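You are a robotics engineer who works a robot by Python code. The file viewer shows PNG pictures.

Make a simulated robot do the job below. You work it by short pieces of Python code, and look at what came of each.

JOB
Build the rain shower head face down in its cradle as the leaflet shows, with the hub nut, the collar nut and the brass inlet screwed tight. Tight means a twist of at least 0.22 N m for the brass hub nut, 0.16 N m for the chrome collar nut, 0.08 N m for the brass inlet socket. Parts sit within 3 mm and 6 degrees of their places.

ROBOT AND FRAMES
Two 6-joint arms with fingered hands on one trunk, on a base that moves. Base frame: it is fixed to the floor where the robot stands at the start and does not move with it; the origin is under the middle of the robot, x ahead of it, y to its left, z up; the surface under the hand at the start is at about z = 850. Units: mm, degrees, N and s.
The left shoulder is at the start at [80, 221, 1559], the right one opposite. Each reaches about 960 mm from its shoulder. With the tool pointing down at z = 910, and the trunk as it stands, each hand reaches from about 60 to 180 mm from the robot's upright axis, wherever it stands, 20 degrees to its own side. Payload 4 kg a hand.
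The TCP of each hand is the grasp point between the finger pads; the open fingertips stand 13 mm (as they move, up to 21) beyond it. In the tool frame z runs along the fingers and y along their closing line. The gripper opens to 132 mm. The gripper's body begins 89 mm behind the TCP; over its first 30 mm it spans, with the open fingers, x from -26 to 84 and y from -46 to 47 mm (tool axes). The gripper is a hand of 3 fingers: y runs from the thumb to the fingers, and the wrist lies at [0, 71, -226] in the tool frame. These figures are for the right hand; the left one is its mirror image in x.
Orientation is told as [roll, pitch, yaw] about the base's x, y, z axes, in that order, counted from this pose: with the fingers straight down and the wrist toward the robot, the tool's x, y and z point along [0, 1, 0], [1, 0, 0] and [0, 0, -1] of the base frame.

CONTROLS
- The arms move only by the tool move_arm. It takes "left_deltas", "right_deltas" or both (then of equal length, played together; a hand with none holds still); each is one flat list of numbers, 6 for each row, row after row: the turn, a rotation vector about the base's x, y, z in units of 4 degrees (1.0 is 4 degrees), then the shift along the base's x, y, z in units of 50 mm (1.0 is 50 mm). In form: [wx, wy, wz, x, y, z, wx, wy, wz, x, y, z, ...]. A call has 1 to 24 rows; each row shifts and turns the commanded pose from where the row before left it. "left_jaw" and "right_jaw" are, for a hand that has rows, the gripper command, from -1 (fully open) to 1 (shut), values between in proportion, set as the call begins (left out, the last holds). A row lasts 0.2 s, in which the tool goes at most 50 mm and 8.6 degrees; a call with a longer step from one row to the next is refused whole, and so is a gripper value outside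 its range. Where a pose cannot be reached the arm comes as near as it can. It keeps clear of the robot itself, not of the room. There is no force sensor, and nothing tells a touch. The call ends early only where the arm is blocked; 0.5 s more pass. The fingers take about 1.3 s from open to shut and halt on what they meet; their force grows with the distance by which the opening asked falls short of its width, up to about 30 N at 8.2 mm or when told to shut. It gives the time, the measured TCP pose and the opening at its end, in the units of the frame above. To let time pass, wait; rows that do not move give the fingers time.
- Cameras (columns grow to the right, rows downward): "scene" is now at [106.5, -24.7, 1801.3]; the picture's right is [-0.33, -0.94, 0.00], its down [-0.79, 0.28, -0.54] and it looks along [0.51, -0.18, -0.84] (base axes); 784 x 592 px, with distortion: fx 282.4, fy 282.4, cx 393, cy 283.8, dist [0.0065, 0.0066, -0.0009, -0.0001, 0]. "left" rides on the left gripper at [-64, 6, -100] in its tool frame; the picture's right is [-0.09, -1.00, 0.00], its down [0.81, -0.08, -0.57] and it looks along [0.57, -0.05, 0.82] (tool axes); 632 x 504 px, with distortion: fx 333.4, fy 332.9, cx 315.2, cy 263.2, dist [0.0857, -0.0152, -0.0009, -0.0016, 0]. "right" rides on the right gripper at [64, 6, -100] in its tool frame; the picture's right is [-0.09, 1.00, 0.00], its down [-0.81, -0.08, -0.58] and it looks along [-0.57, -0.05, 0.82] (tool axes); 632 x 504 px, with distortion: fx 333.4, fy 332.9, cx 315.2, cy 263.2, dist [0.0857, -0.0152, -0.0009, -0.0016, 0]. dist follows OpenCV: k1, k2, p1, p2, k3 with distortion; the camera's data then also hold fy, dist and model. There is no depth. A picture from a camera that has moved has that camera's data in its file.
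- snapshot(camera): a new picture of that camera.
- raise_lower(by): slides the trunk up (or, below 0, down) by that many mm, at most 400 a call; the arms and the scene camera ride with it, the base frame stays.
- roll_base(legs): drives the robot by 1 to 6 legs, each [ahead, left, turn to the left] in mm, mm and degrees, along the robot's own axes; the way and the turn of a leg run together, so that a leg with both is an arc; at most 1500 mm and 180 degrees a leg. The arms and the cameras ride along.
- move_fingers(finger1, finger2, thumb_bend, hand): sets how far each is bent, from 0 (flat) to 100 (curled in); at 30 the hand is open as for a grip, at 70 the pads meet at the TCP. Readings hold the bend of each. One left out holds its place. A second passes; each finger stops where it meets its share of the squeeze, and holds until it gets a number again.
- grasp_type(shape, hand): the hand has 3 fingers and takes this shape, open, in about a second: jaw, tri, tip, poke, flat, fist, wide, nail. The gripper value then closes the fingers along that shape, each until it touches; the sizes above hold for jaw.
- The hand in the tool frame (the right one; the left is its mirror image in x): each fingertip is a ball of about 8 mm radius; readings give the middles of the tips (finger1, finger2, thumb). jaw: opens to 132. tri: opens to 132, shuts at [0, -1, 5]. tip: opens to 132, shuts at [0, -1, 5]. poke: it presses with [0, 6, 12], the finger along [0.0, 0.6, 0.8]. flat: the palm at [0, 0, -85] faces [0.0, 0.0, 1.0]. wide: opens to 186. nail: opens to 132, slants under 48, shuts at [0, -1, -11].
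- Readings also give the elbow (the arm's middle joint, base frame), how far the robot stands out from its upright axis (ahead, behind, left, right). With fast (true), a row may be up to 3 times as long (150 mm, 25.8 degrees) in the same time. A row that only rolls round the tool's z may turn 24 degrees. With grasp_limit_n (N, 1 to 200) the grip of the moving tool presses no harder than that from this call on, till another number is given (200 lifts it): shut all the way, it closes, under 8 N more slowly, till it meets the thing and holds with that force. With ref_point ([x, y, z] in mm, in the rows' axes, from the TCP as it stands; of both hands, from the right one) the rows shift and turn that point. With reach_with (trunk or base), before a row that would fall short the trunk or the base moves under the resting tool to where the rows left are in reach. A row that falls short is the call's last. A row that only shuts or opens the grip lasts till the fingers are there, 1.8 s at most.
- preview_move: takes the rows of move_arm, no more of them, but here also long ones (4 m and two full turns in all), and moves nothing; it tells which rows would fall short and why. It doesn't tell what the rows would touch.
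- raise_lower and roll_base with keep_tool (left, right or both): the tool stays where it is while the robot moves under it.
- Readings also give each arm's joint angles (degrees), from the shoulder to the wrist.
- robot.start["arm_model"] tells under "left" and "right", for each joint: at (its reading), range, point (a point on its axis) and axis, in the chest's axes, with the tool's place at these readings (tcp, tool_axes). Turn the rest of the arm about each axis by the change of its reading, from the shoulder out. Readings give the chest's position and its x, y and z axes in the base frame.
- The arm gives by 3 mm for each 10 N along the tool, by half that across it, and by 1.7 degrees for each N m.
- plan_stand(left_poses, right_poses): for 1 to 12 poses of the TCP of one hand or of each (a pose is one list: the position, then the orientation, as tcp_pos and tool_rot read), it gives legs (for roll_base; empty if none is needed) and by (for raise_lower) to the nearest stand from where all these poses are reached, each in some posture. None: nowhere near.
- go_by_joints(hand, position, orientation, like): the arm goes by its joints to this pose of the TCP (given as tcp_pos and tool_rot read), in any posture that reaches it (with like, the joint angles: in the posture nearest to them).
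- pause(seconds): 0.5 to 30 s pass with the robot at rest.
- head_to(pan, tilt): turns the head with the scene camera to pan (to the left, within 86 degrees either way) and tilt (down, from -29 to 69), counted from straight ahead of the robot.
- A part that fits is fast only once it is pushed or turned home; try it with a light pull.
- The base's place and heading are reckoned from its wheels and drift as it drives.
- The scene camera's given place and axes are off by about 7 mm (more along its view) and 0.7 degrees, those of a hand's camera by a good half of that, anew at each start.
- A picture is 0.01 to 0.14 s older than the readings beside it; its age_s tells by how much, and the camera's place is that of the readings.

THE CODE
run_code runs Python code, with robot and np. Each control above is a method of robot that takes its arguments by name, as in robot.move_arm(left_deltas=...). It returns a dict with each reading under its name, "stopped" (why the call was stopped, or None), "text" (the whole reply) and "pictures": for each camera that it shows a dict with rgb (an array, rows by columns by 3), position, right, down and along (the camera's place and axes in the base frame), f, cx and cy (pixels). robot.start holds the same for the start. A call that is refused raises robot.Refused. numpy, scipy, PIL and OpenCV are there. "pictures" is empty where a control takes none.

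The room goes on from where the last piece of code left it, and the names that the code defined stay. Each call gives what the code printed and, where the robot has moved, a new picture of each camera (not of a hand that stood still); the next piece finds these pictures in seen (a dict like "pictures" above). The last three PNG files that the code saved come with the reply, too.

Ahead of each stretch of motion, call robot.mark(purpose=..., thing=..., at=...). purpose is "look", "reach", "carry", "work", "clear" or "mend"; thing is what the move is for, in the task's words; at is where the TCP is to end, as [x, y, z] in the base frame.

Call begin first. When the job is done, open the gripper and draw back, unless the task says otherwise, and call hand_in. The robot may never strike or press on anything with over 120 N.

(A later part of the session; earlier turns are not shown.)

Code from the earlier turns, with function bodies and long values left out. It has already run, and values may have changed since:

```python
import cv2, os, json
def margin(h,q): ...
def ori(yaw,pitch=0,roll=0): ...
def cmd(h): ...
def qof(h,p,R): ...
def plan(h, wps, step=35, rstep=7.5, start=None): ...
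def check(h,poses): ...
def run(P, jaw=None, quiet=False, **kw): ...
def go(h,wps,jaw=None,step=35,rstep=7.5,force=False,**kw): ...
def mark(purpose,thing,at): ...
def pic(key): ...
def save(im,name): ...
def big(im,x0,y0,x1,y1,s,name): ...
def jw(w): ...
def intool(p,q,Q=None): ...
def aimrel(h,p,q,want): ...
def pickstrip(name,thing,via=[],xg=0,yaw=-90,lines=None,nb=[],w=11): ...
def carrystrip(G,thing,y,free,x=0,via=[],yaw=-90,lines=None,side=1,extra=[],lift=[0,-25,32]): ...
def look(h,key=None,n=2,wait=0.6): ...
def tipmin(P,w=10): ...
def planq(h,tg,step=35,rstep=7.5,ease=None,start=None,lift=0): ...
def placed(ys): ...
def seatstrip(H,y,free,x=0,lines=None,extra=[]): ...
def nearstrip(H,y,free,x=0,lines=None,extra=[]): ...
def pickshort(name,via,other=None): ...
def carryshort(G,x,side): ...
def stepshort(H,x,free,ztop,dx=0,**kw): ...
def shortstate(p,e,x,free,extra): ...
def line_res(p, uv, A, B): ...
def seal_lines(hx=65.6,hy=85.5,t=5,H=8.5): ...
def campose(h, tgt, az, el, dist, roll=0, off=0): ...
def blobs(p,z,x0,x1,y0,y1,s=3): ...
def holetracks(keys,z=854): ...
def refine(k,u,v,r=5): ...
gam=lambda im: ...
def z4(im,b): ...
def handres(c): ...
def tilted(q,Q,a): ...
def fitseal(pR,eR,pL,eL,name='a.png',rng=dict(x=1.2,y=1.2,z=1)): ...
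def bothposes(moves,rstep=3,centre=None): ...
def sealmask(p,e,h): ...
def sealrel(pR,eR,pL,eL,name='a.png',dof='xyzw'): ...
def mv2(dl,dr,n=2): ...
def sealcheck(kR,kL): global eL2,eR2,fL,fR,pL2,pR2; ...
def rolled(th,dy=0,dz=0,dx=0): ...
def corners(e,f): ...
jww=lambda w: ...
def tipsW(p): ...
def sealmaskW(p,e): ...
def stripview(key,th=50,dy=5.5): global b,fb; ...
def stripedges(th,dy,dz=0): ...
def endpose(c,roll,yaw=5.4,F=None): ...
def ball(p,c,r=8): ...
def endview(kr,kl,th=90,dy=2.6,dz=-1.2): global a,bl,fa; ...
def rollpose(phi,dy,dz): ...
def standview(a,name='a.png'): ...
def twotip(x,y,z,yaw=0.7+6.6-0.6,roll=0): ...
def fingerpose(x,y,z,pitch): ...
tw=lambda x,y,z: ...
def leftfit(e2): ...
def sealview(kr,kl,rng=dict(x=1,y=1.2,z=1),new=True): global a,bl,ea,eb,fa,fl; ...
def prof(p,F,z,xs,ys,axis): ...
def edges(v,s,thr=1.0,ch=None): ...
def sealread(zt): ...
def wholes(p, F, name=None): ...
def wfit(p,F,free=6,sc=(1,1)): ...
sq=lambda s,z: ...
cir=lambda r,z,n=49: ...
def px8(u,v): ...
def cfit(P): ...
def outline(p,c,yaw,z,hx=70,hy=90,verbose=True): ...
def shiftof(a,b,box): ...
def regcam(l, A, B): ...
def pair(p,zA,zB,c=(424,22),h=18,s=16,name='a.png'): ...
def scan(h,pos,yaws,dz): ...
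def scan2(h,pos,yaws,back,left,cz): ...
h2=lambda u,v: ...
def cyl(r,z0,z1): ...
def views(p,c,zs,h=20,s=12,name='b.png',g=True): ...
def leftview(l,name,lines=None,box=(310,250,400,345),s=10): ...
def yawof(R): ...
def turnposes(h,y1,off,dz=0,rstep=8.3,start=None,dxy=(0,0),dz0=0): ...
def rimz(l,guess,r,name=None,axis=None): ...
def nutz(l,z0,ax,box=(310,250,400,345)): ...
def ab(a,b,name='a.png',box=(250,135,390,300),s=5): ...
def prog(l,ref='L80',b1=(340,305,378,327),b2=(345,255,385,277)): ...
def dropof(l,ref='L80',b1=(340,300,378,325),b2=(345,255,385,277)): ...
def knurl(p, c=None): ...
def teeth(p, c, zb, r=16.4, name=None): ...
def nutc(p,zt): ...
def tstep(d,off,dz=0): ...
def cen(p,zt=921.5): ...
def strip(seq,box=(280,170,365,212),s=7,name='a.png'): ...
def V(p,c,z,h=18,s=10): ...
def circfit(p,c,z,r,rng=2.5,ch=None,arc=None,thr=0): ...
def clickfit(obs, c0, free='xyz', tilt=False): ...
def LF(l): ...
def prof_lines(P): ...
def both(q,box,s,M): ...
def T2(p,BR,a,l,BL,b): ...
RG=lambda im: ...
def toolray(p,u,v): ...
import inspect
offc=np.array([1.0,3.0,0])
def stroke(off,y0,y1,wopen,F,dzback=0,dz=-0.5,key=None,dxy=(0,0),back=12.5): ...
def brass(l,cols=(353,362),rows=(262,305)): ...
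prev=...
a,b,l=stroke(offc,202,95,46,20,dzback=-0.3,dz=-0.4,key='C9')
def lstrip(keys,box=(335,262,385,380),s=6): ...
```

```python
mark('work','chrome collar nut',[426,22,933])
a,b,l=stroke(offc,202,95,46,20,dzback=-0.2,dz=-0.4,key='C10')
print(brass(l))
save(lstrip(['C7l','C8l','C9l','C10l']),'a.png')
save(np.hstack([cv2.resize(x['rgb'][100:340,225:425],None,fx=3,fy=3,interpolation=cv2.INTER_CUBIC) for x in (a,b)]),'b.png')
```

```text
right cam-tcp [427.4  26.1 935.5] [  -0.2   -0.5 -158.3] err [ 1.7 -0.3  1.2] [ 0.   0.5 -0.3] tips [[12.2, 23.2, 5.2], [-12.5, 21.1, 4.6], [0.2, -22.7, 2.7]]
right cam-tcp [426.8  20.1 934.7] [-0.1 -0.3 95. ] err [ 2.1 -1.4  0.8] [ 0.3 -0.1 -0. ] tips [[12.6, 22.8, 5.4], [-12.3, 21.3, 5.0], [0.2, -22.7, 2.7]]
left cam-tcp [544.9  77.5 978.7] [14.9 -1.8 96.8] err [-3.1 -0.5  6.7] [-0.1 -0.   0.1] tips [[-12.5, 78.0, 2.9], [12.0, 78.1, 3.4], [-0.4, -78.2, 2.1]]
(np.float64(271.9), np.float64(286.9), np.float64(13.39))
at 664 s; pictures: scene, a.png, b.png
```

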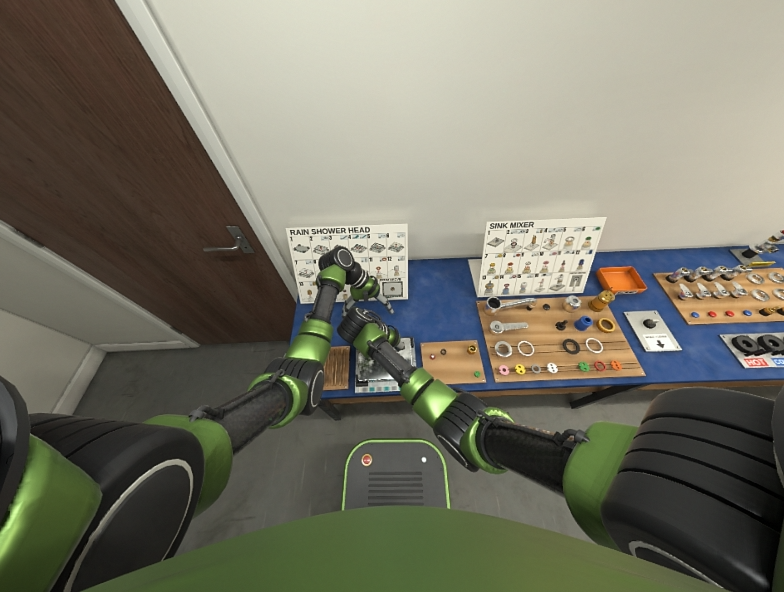

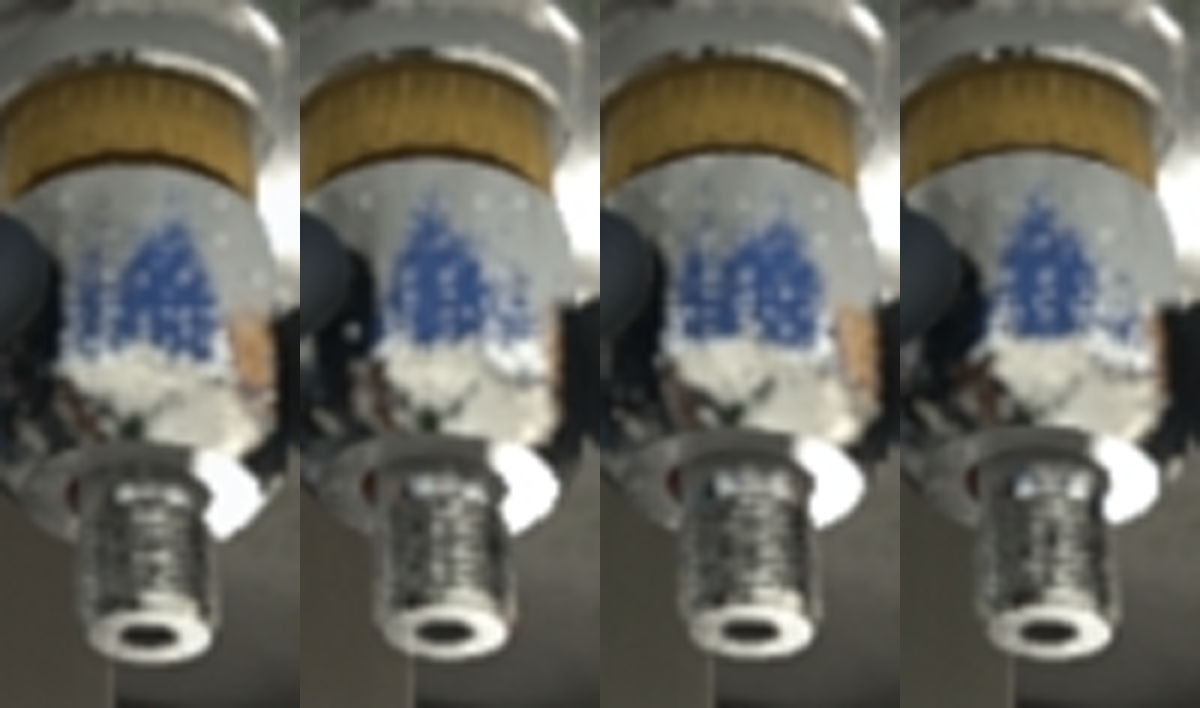

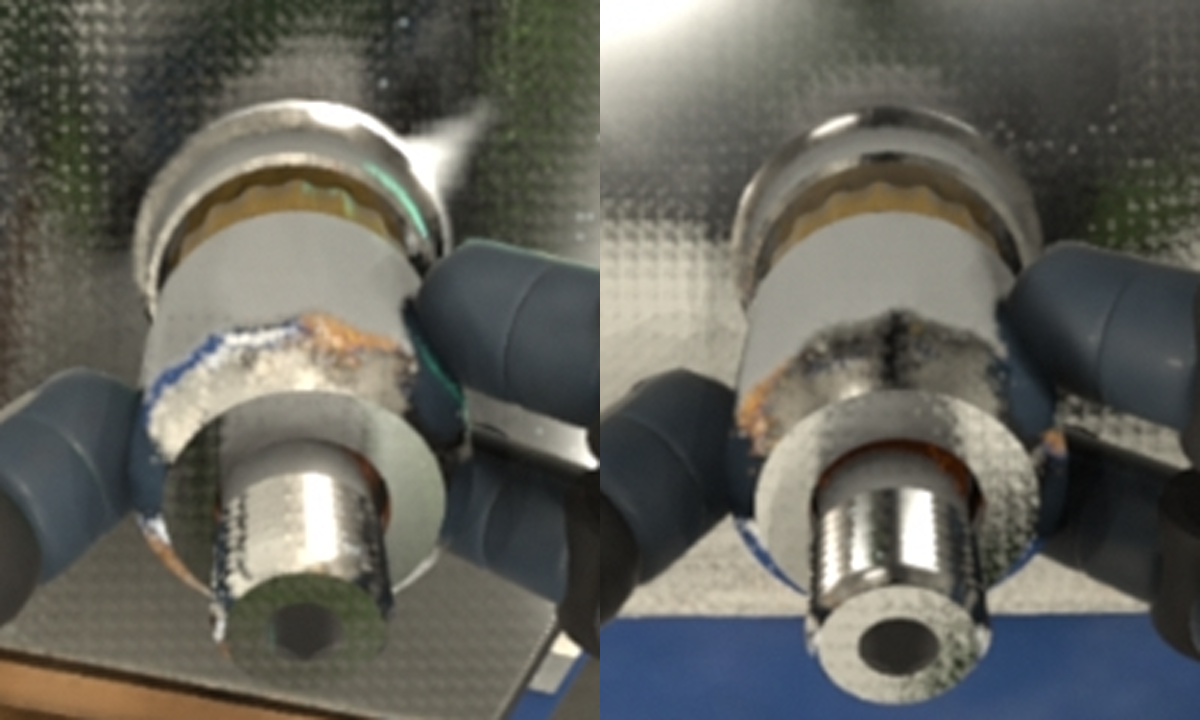

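```python
mark('work','chrome collar nut',[426,22,933])
a,b,l=stroke(offc,202,95,46,20,dzback=0,dz=-0.4,key='C11')
print(brass(l))
save(lstrip(['C8l','C9l','C10l','C11l']),'a.png')
save(np.hstack([cv2.resize(x['rgb'][100:340,225:425],None,fx=3,fy=3,interpolation=cv2.INTER_CUBIC) for x in (a,b)]),'b.png')
```

```text
right cam-tcp [430.5  24.2 935. ] [ 1.00e-01 -1.00e-01 -1.58e+02] err [ 4.7 -2.2  1.1] [-0.2  0.   0. ] tips [[12.1, 25.3, 5.3], [-12.0, 25.6, 5.0], [-0.2, -20.4, 4.2]]
right cam-tcp [425.9  18.2 935.1] [-0.   0.1 95. ] err [ 1.3 -3.2  1.6] [-0.1 -0.   0. ] tips [[12.1, 25.3, 5.3], [-11.9, 23.9, 4.3], [-0.4, -19.8, 2.8]]
left cam-tcp [545.6  76.7 978. ] [14.8 -1.7 96.8] err [-2.4 -1.3  6. ] [-0.1 -0.1 -0. ] tips [[-12.5, 78.0, 2.9], [12.0, 78.1, 3.4], [-0.4, -78.2, 2.1]]
(np.float64(271.5), np.float64(286.0), np.float64(12.95))
at 673 s; pictures: scene, a.png, b.png
```

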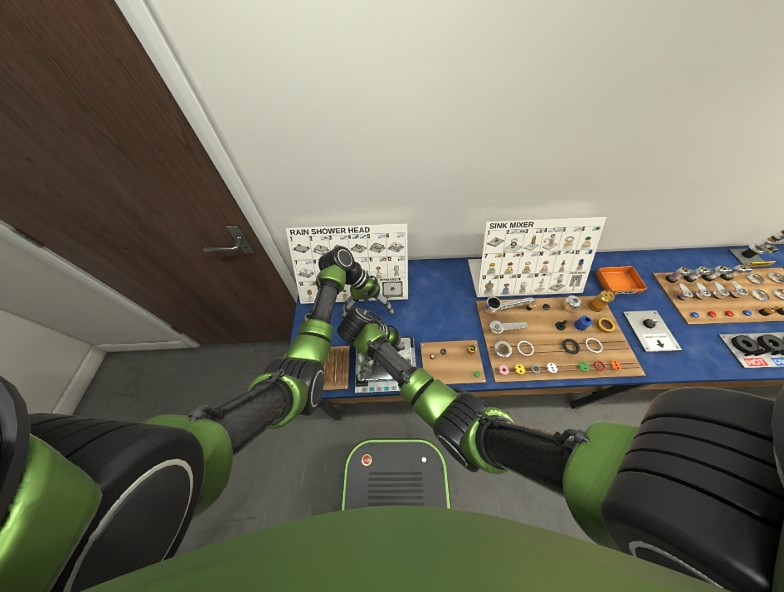

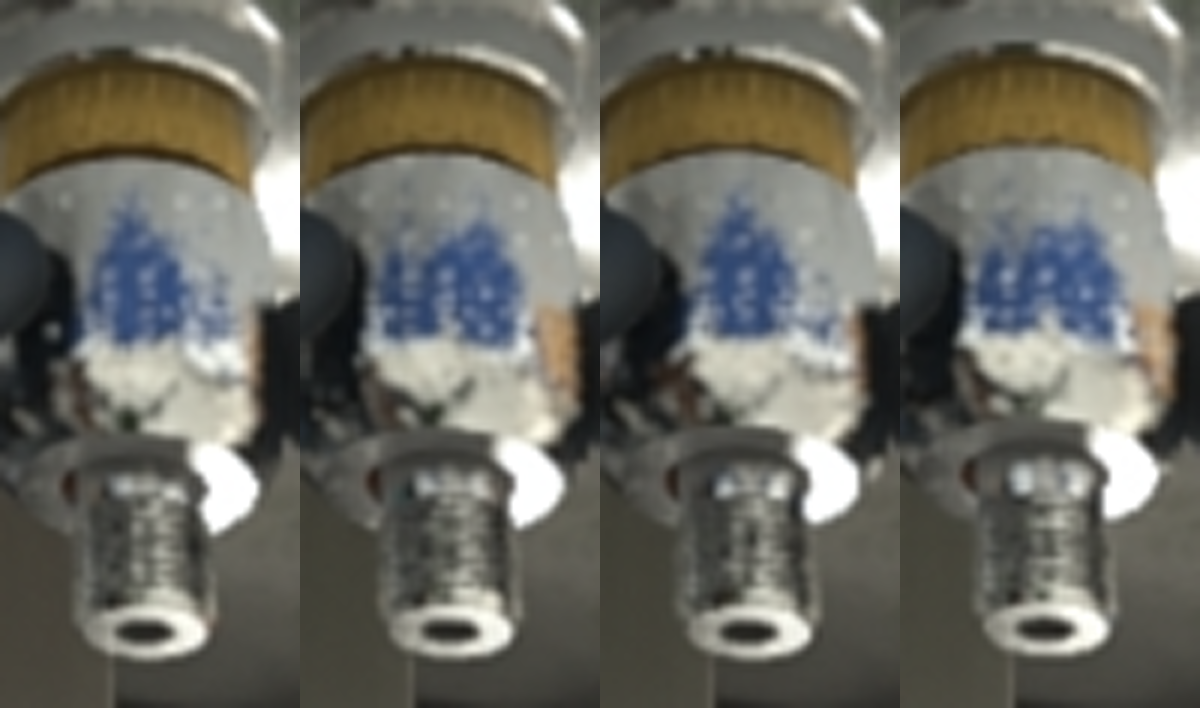

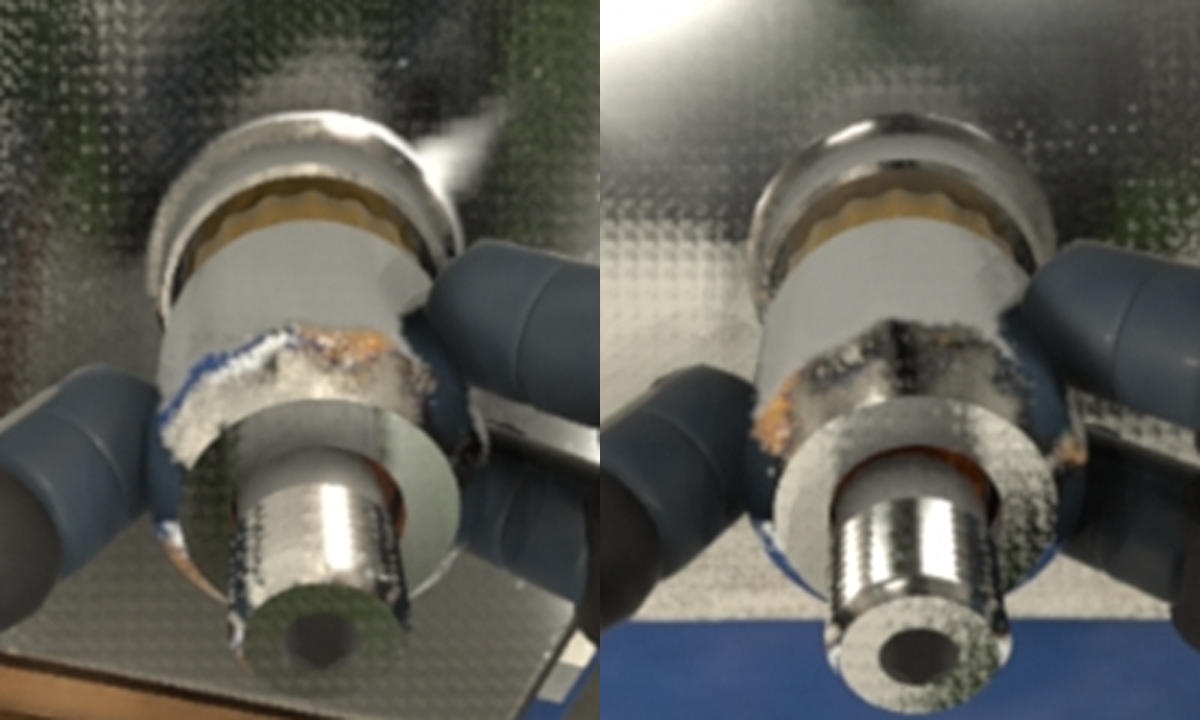

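```python
mark('work','chrome collar nut',[426,22,933])
a,b,l=stroke(offc,202,95,46,20,dzback=0,dz=-0.3,key='C12')
print(brass(l))
save(lstrip(['C9l','C10l','C11l','C12l']),'a.png')
save(np.hstack([cv2.resize(x['rgb'][100:340,225:425],None,fx=3,fy=3,interpolation=cv2.INTER_CUBIC) for x in (a,b)]),'b.png')
```

```text
right cam-tcp [428.9  25.9 935.3] [ 1.000e-01 -3.000e-01 -1.581e+02] err [ 3.2 -0.5  1.7] [-0.2  0.3 -0.1] tips [[12.1, 25.6, 5.5], [-12.5, 23.8, 5.5], [-0.1, -21.3, 3.2]]
right cam-tcp [427.   20.5 934.6] [ 0.1 -0.2 95.1] err [ 2.3 -1.   1.3] [0.2 0.1 0.1] tips [[11.7, 24.2, 4.5], [-12.6, 23.2, 4.1], [-0.3, -22.8, 2.6]]
left cam-tcp [545.7  77.1 978.1] [14.8 -1.7 96.8] err [-2.3 -0.9  6.1] [-0.1 -0.1  0. ] tips [[-12.5, 78.0, 2.9], [12.0, 78.1, 3.4], [-0.4, -78.2, 2.1]]
(np.float64(271.8), np.float64(286.0), np.float64(12.68))
at 682 s; pictures: scene, a.png, b.png
```

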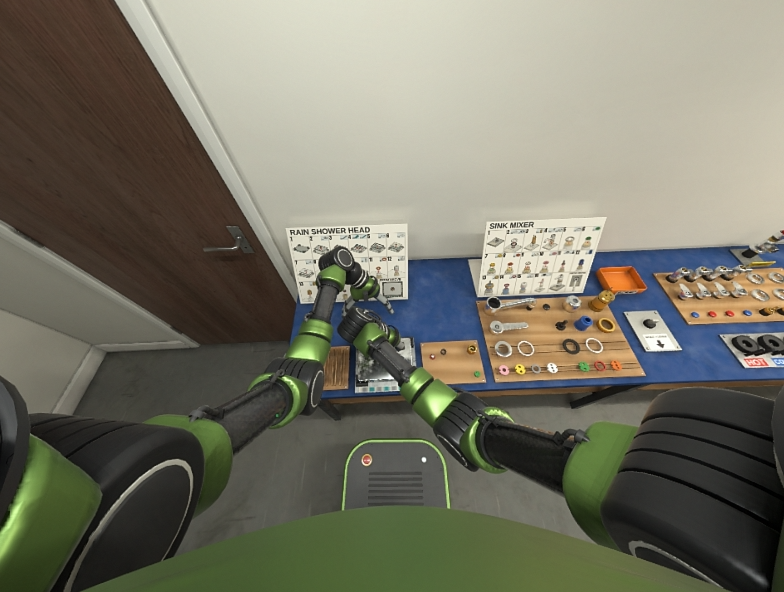

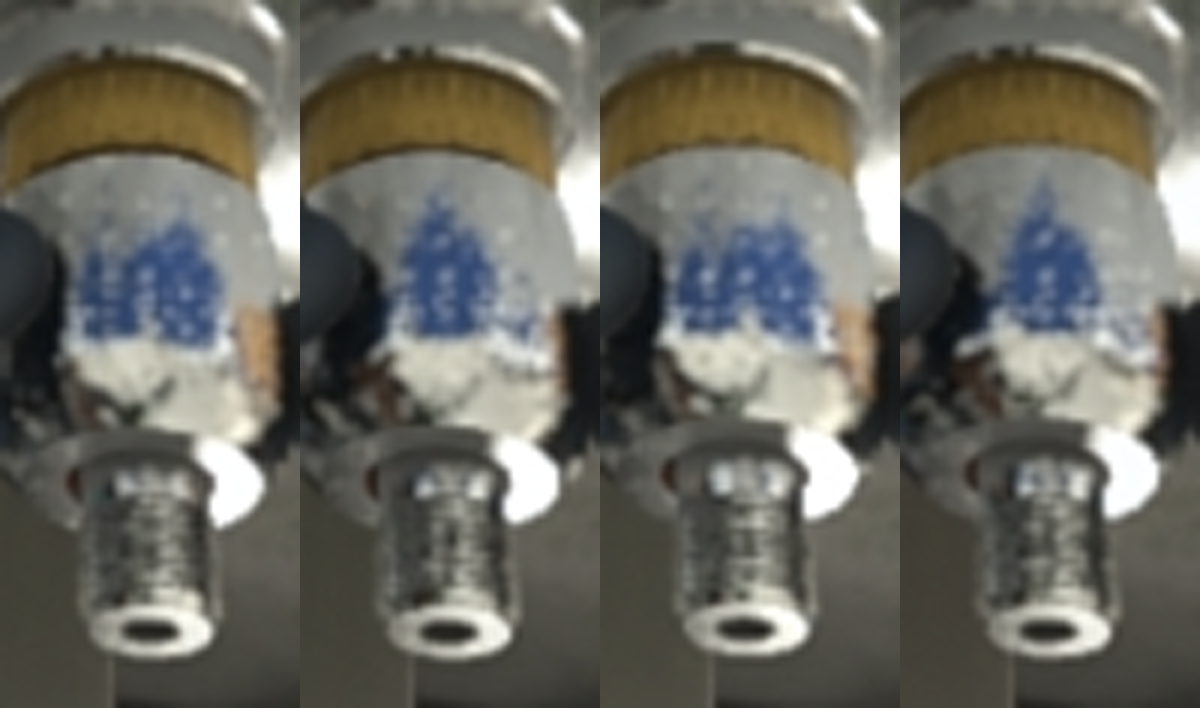

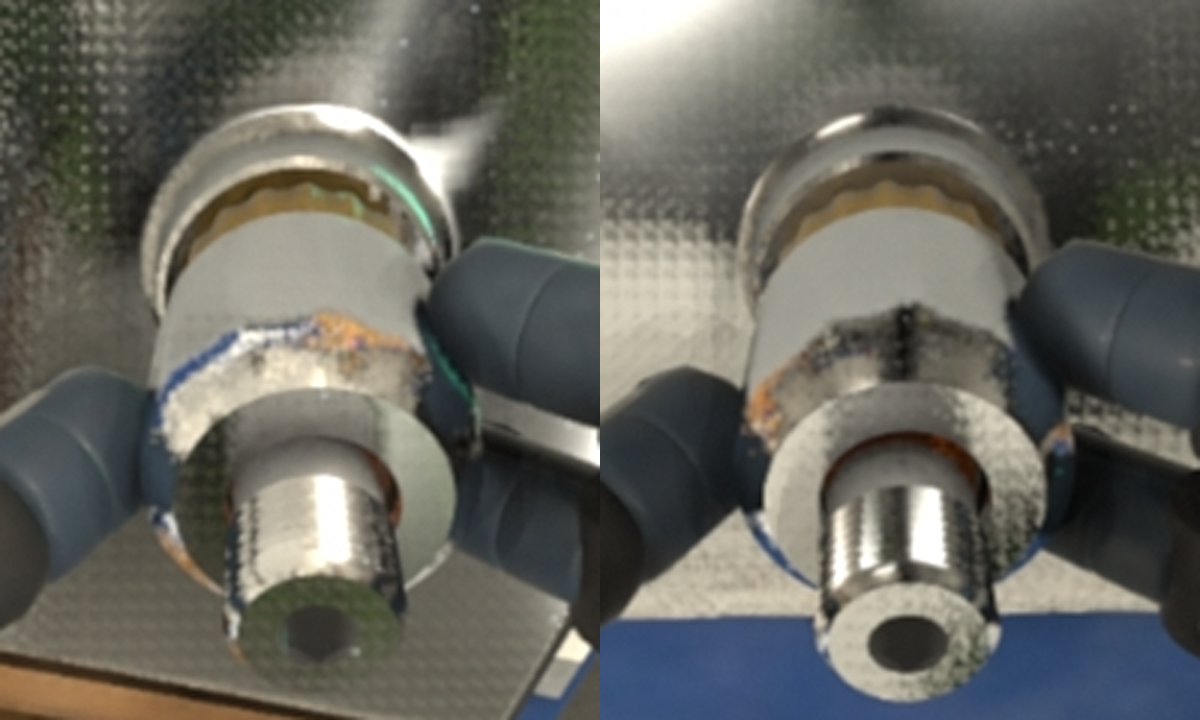

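```python
mark('work','chrome collar nut',[426,22,933])
a,b,l=stroke(offc,202,95,46,20,dzback=-0.5,dz=-0.3,key='C13')
print(brass(l))
save(lstrip(['C10l','C11l','C12l','C13l']),'a.png')
save(np.hstack([cv2.resize(x['rgb'][100:340,225:425],None,fx=3,fy=3,interpolation=cv2.INTER_CUBIC) for x in (a,b)]),'b.png')
```

```text
right cam-tcp [429.5  26.9 934. ] [   0.3   -0.  -158.1] err [3.7 0.5 1.3] [-0.3 -0.1 -0.1] tips [[12.0, 25.7, 5.3], [-12.2, 22.6, 4.7], [-0.2, -20.1, 3.4]]
right cam-tcp [427.7  19.5 933.3] [-0.2 -0.1 95. ] err [ 3.1 -1.9  0.9] [ 0.1 -0.2 -0. ] tips [[12.0, 24.9, 5.5], [-12.2, 22.6, 4.7], [-0.2, -20.1, 3.4]]
left cam-tcp [545.8  76.9 978.1] [14.8 -1.7 96.8] err [-2.2 -1.1  6.1] [-0.1 -0.1 -0. ] tips [[-12.5, 78.0, 2.9], [12.0, 78.1, 3.4], [-0.4, -78.2, 2.1]]
(np.float64(272.5), np.float64(286.1), np.float64(12.14))
at 691 s; pictures: scene, a.png, b.png
```

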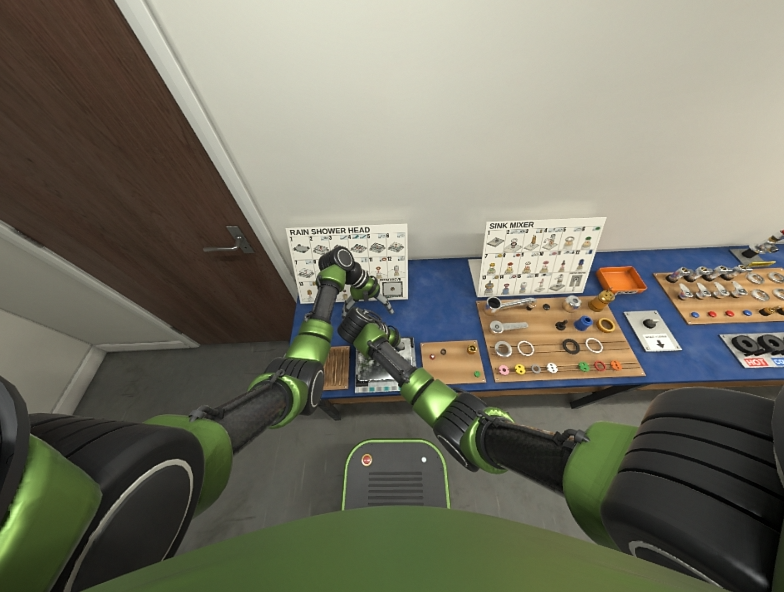

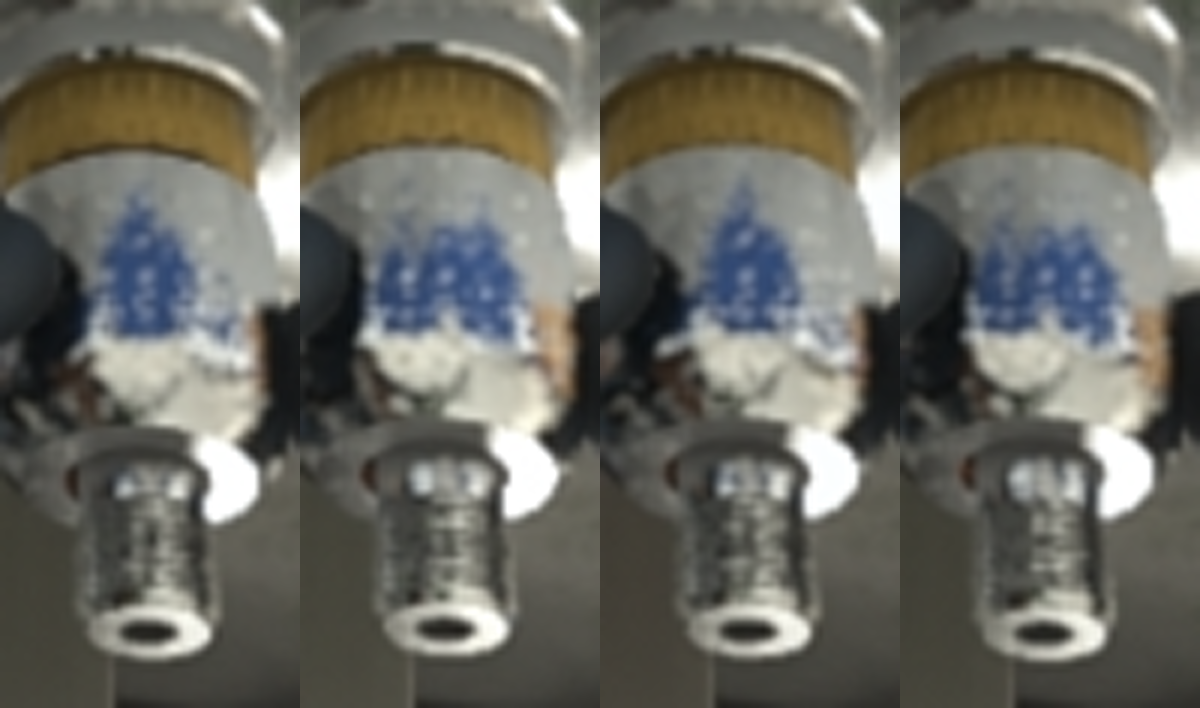

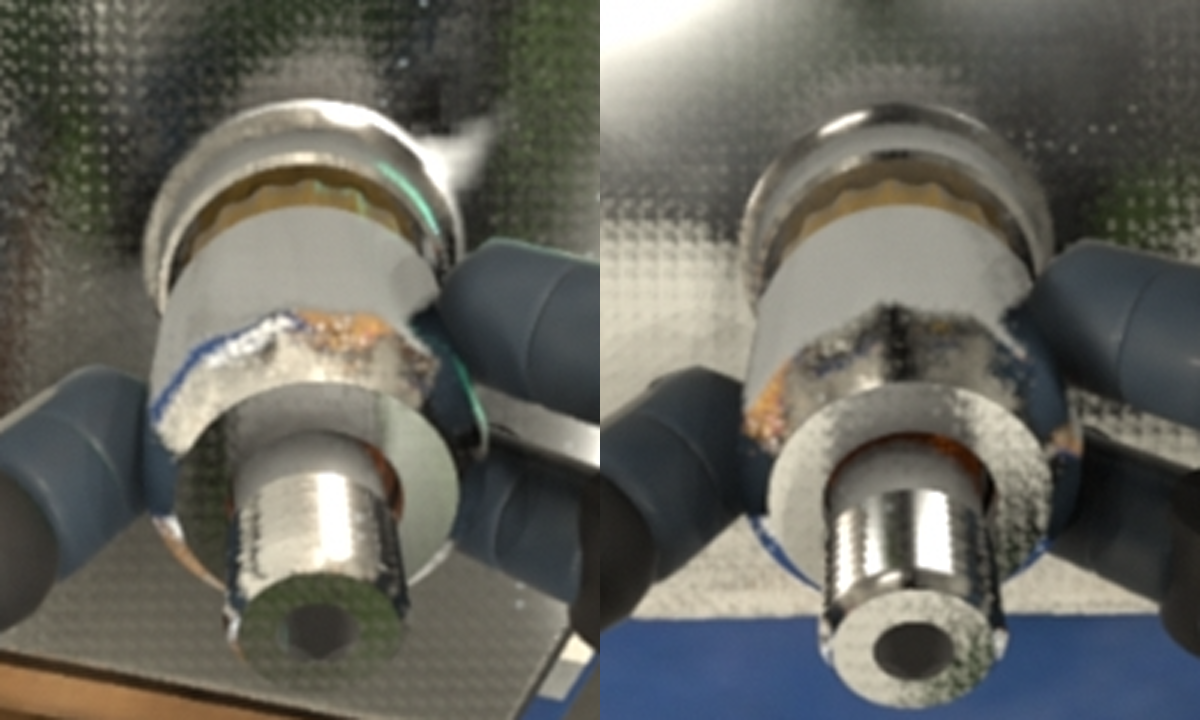

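```python
mark('work','chrome collar nut',[426,22,932])
a,b,l=stroke(offc,202,95,46,20,dzback=-0.3,dz=-0.3,key='C14',dxy=(-0.5,0))
print(brass(l))
save(lstrip(['C11l','C12l','C13l','C14l']),'a.png')
save(np.hstack([cv2.resize(x['rgb'][100:340,225:425],None,fx=3,fy=3,interpolation=cv2.INTER_CUBIC) for x in (a,b)]),'b.png')
```

```text
right cam-tcp [428.9  24.9 934.3] [ 1.000e-01 -2.000e-01 -1.582e+02] err [ 3.6 -1.5  2.2] [-0.1  0.1 -0.2] tips [[12.0, 24.2, 5.7], [-12.5, 24.7, 4.9], [0.7, -20.3, 2.7]]
right cam-tcp [420.8  18.2 934.5] [ 0.5  0.1 96. ] err [-3.3 -3.2  2.7] [-0.1  0.5  1. ] tips [[12.2, 18.7, 4.4], [-12.1, 25.8, 4.5], [0.7, -20.3, 2.7]]
left cam-tcp [543.3  77.  978.7] [14.8 -1.8 96.8] err [-4.7 -1.   6.7] [ 0.  -0.1 -0. ] tips [[-12.5, 78.0, 2.9], [12.0, 78.1, 3.4], [-0.4, -78.2, 2.1]]
(np.float64(270.4), np.float64(283.5), np.float64(11.7))
at 699 s; pictures: scene, right, a.png, b.png
```

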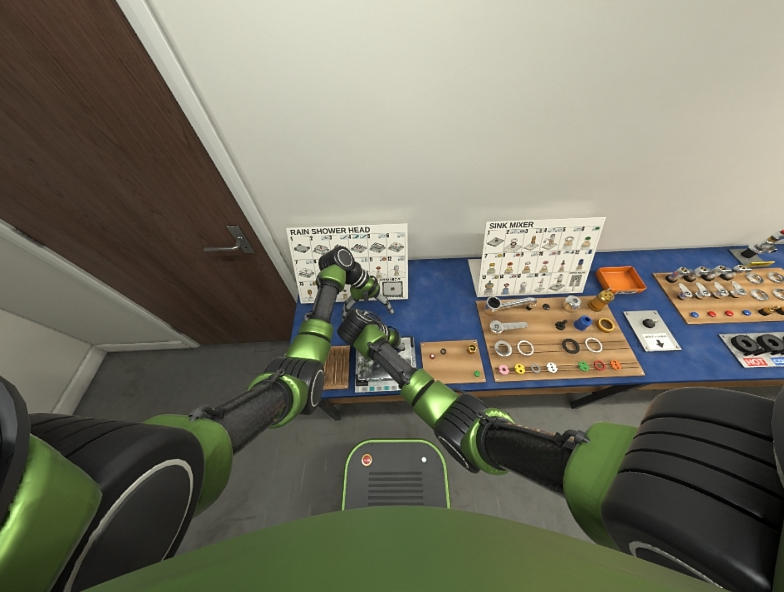

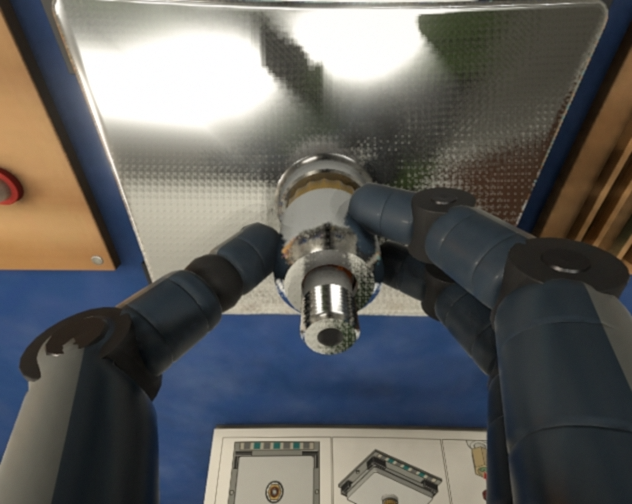

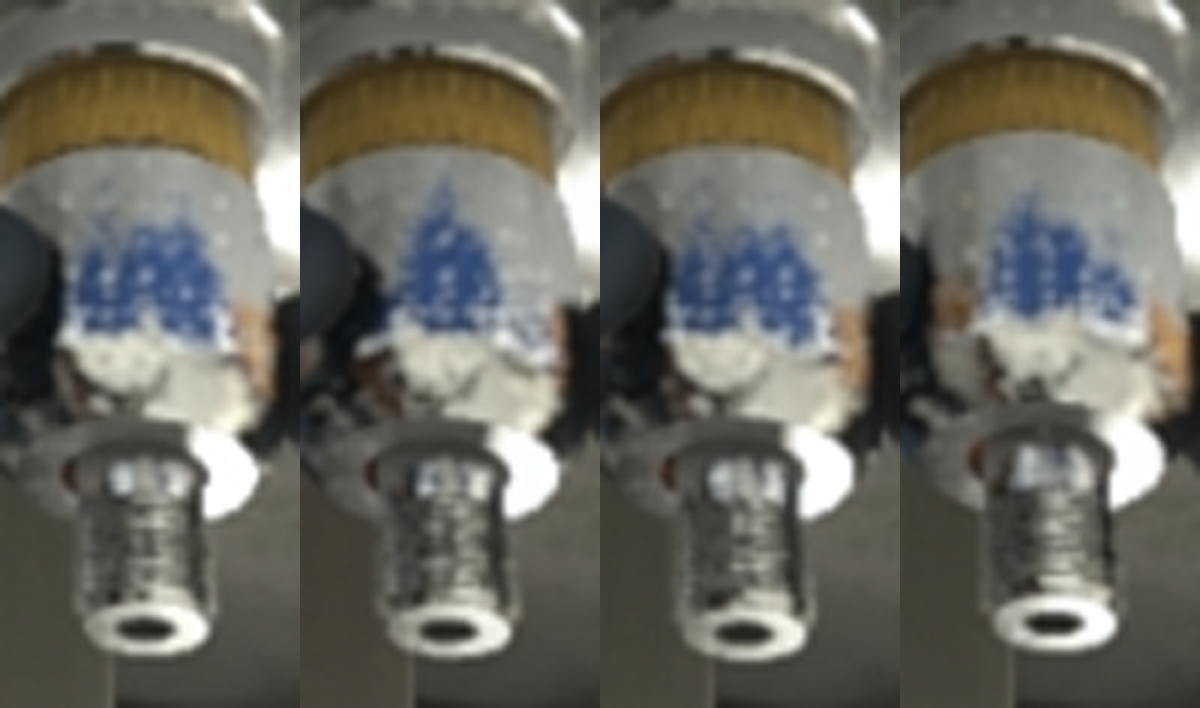

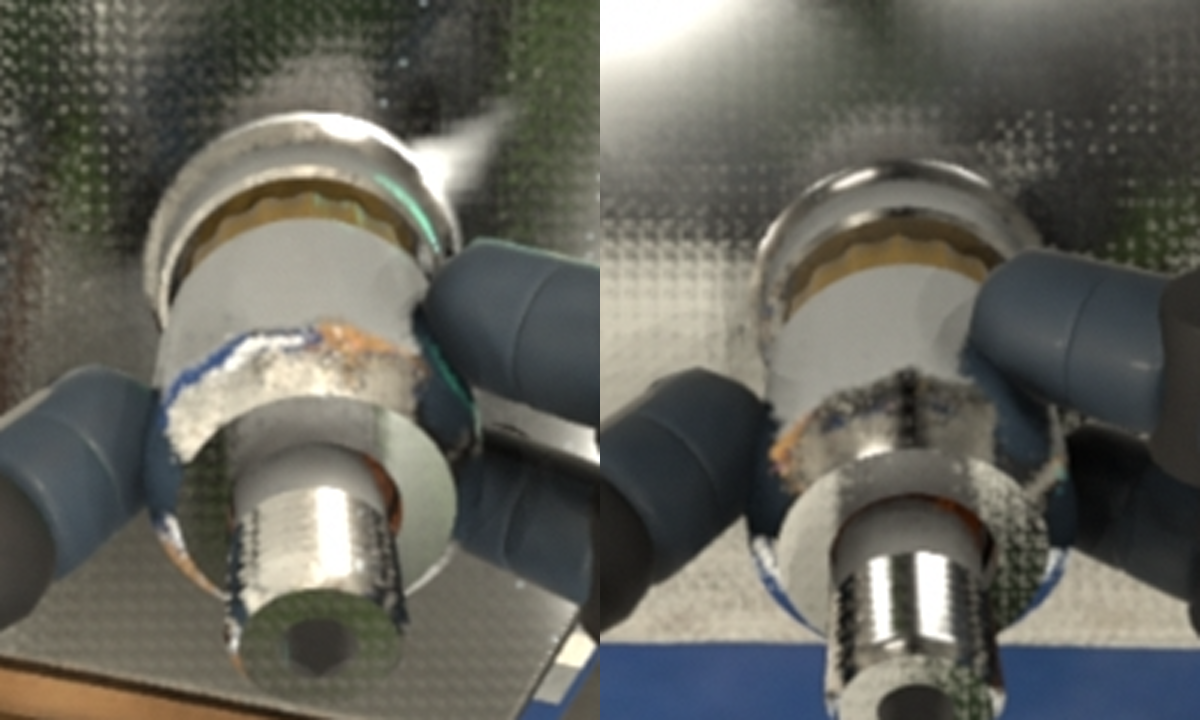

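```python
p=look('right','R128',n=3,wait=0.5)
pc,Rc=cmd('right')
for yw in (180,120):
    W=[(pc+[0,0,20],ori(100),20,7.5),(np.array([428,10,1000.]),ori(115),25,7.5),(np.array([450,-200,985.]),ori((yw+115)/2+(15 if yw>150 else 0)),40,7.5),(np.array([455,-277,925.]),ori(yw),35,7.5),(np.array([455,-277,873.]),ori(yw),35,7.5)]
    try: check('right',plan('right',W))
    except Exception as e: print(yw,e)
for z in (974,982):
  for yw in (212,208,204,105,100,96,92):
    try:
        q=qof('right',np.array([426,22,z*1.]),ori(yw));print(z,yw,np.round(q) if not isinstance(q,tuple) else np.round(q[0]))
    except Exception as e: print(z,yw,e)
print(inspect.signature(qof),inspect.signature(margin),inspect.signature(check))
```

```text
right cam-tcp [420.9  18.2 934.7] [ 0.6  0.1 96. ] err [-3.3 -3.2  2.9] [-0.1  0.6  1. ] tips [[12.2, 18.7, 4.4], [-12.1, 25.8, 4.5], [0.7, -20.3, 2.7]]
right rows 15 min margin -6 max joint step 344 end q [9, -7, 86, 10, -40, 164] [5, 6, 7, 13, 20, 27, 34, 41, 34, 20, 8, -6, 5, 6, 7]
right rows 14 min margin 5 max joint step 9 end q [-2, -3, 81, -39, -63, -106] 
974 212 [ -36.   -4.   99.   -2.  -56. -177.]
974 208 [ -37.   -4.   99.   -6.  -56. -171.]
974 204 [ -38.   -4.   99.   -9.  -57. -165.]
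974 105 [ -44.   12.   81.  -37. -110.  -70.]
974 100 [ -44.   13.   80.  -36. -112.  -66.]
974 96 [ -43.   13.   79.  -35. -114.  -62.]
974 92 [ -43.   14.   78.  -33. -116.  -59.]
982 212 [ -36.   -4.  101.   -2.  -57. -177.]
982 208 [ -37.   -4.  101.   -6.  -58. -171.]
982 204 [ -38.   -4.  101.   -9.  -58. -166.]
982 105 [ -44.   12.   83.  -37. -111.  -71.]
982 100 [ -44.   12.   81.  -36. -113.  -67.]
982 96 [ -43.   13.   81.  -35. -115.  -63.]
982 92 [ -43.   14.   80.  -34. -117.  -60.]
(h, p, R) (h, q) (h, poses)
at 700 s; pictures: scene
```

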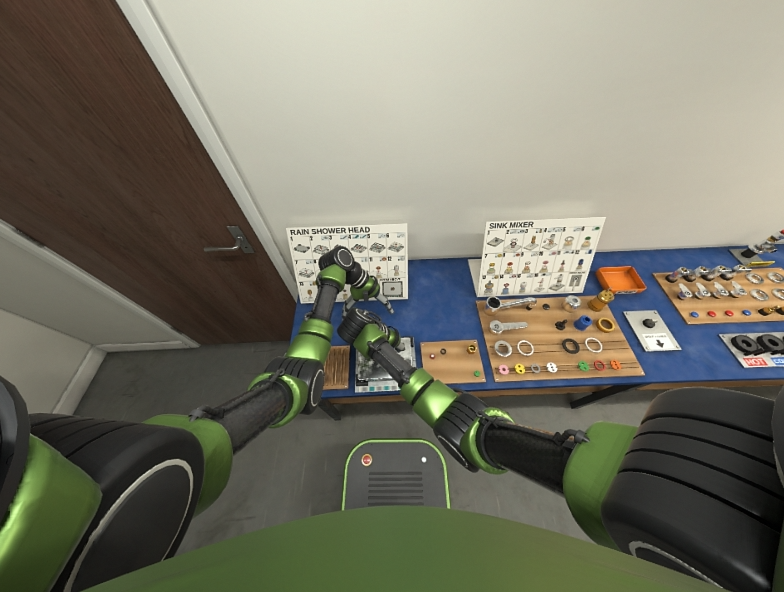

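```python
pc,Rc=cmd('right')
mark('clear','chrome collar nut',[428,10,1000])
run({'right':[(pc,Rc)]},{'right':jw(48)},quiet=True)
W=[(pc+[0,0,25],ori(101),25,7.5),(np.array([427,20,1000.]),ori(115),25,7.5)]
mark('reach','brass inlet socket',[454.5,-279,915])
W+=[(np.array([432,-40,1003.]),ori(118),35,7.5),(np.array([451,-235,965.]),ori(120),45,7.5),(np.array([454.5,-279,915.]),ori(120),30,7.5)]
go('right',W)
p=look('right','R129');l=look('left','L108',n=3,wait=0)
big(l['rgb'],305,240,425,390,7,'a.png')
views(p,(453,-277),[883,857.5],h=25,s=12,name='b.png')
```

```text
right t 704.5 tcp [ 456.4 -278.4  917.9] rpy [-1.000e-01 -3.000e-01  1.203e+02] err [1.9 0.6 2.9] [0.3 0.1 0.3] w 48.8 bend [55.0, 56.0, 55.0] stop None
right cam-tcp [ 455.9 -278.6  917.9] [ -0.   -0.2 120.4] err [1.4 0.4 2.9] [0.1 0.1 0.4] tips [[12.4, 31.9, 5.0], [-12.1, 32.2, 5.4], [-0.2, -32.5, 4.4]]
left cam-tcp [545.   75.1 978. ] [14.8 -1.8 96.7] err [-3.  -2.9  6. ] [-0.  -0.1 -0.1] tips [[-12.5, 78.0, 2.9], [12.0, 78.1, 3.4], [-0.4, -78.2, 2.1]]
at 705 s; pictures: scene, right, a.png, b.png
```

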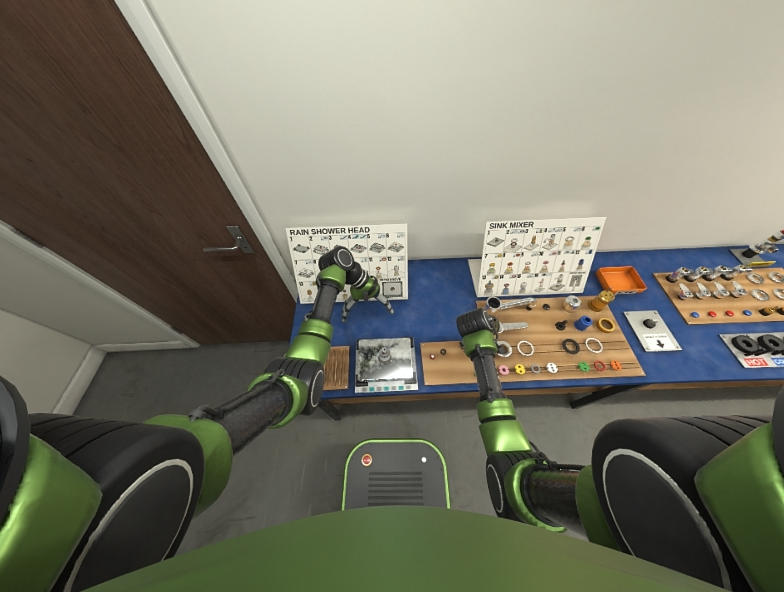

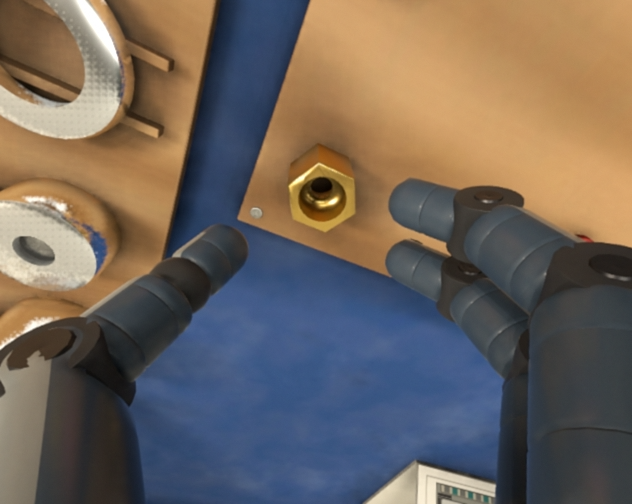

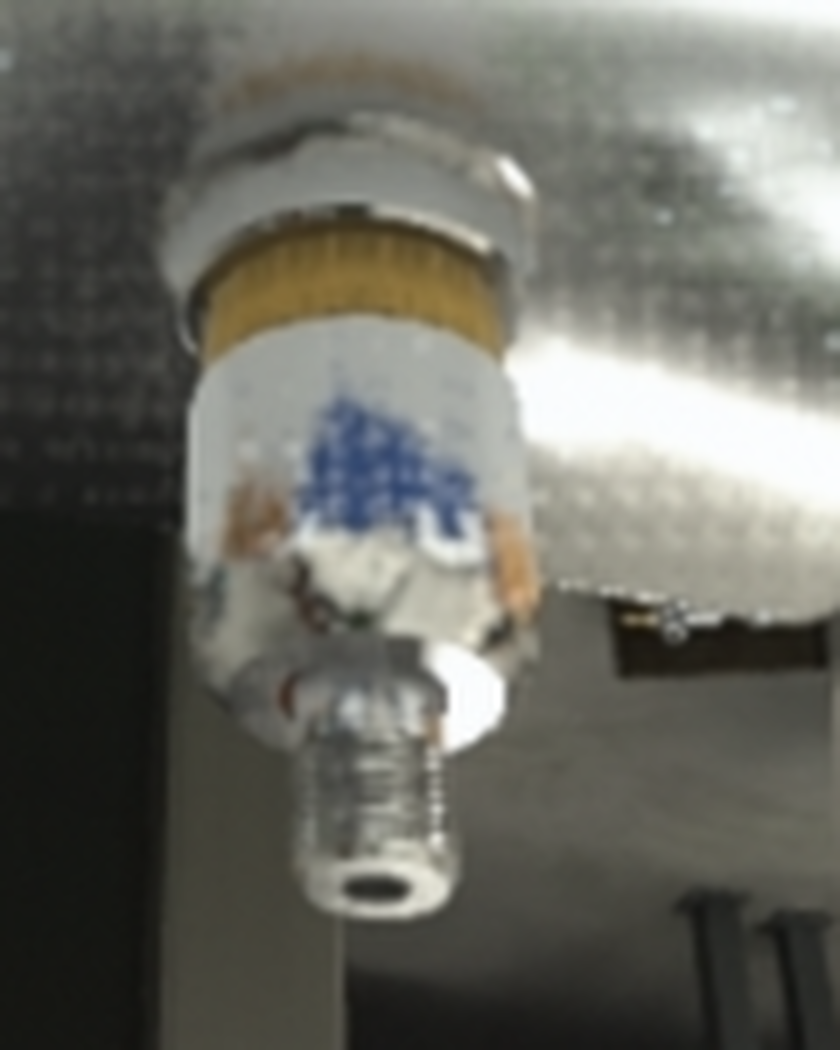

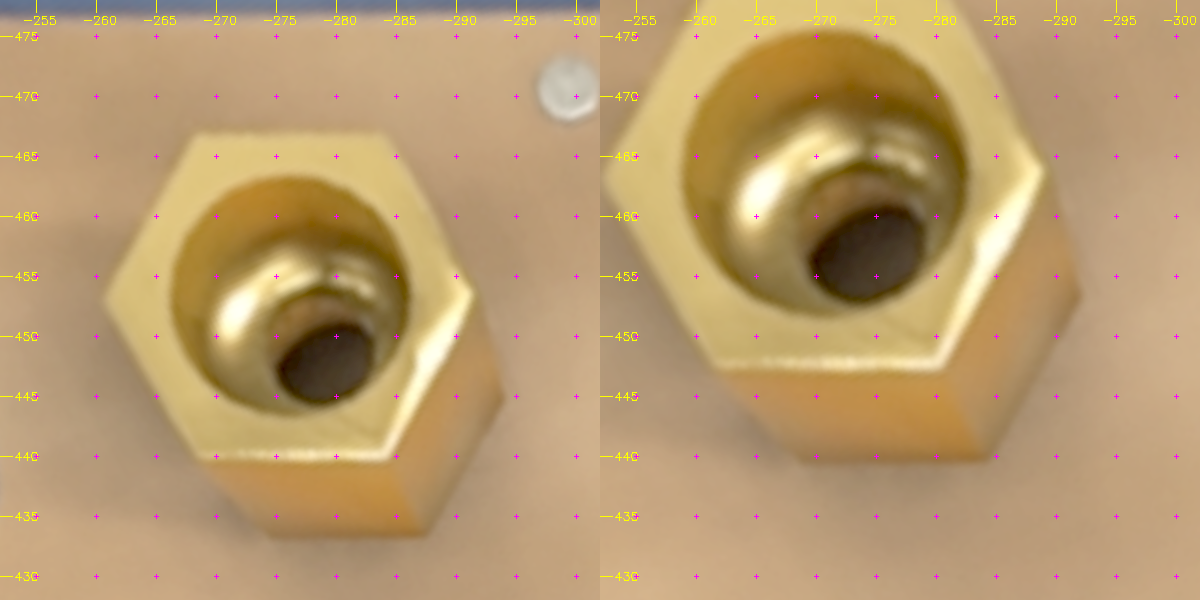

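```python
p=pic('R129')
c,d,n=circfit(p,(453.4,-276.2),883,10);print(c,d,n)
tgt=aimrel('right',p,np.array([453.3,-276.3,872.5]),(0.3,1.3,4.5));print(tgt,cmd('right')[0])
pc,Rc=cmd('right')
mark('reach','brass inlet socket',tgt.round().tolist())
go('right',[(np.array([tgt[0],tgt[1],900]),Rc,15,7.5),(tgt+[0,0,1],Rc,12,7.5)],jaw=jw(42))
p=look('right','R130')
c,d,n=circfit(p,(453.4,-276.2),883,10);print(c,d,n,intool(p,c))
views(p,(453,-277),[883,857.5],h=25,s=12,name='b.png')
```

```text
[ 453.37365681 -276.17010262  883.        ] 20.13 43
[ 452.77838615 -277.66954267  874.083654  ] [ 454.5 -279.   915. ]
right t 706.5 tcp [ 455.3 -278.1  879. ] rpy [  0.   -0.3 120.3] err [ 2.5 -0.4  3.9] [0.3 0.2 0.3] w 43.1 bend [58.0, 57.0, 57.0] stop None
right cam-tcp [ 455.1 -278.8  878. ] [-1.000e-01 -0.000e+00  1.204e+02] err [ 2.3 -1.1  2.9] [ 0.1 -0.   0.4] tips [[11.5, 29.2, 4.8], [-12.5, 28.8, 4.9], [-0.1, -30.1, 4.0]]
[ 454.14417219 -276.40144556  883.        ] 20.27 59 [-0.36697401  2.56497311 -5.02685589]
at 707 s; pictures: scene, right, b.png
```

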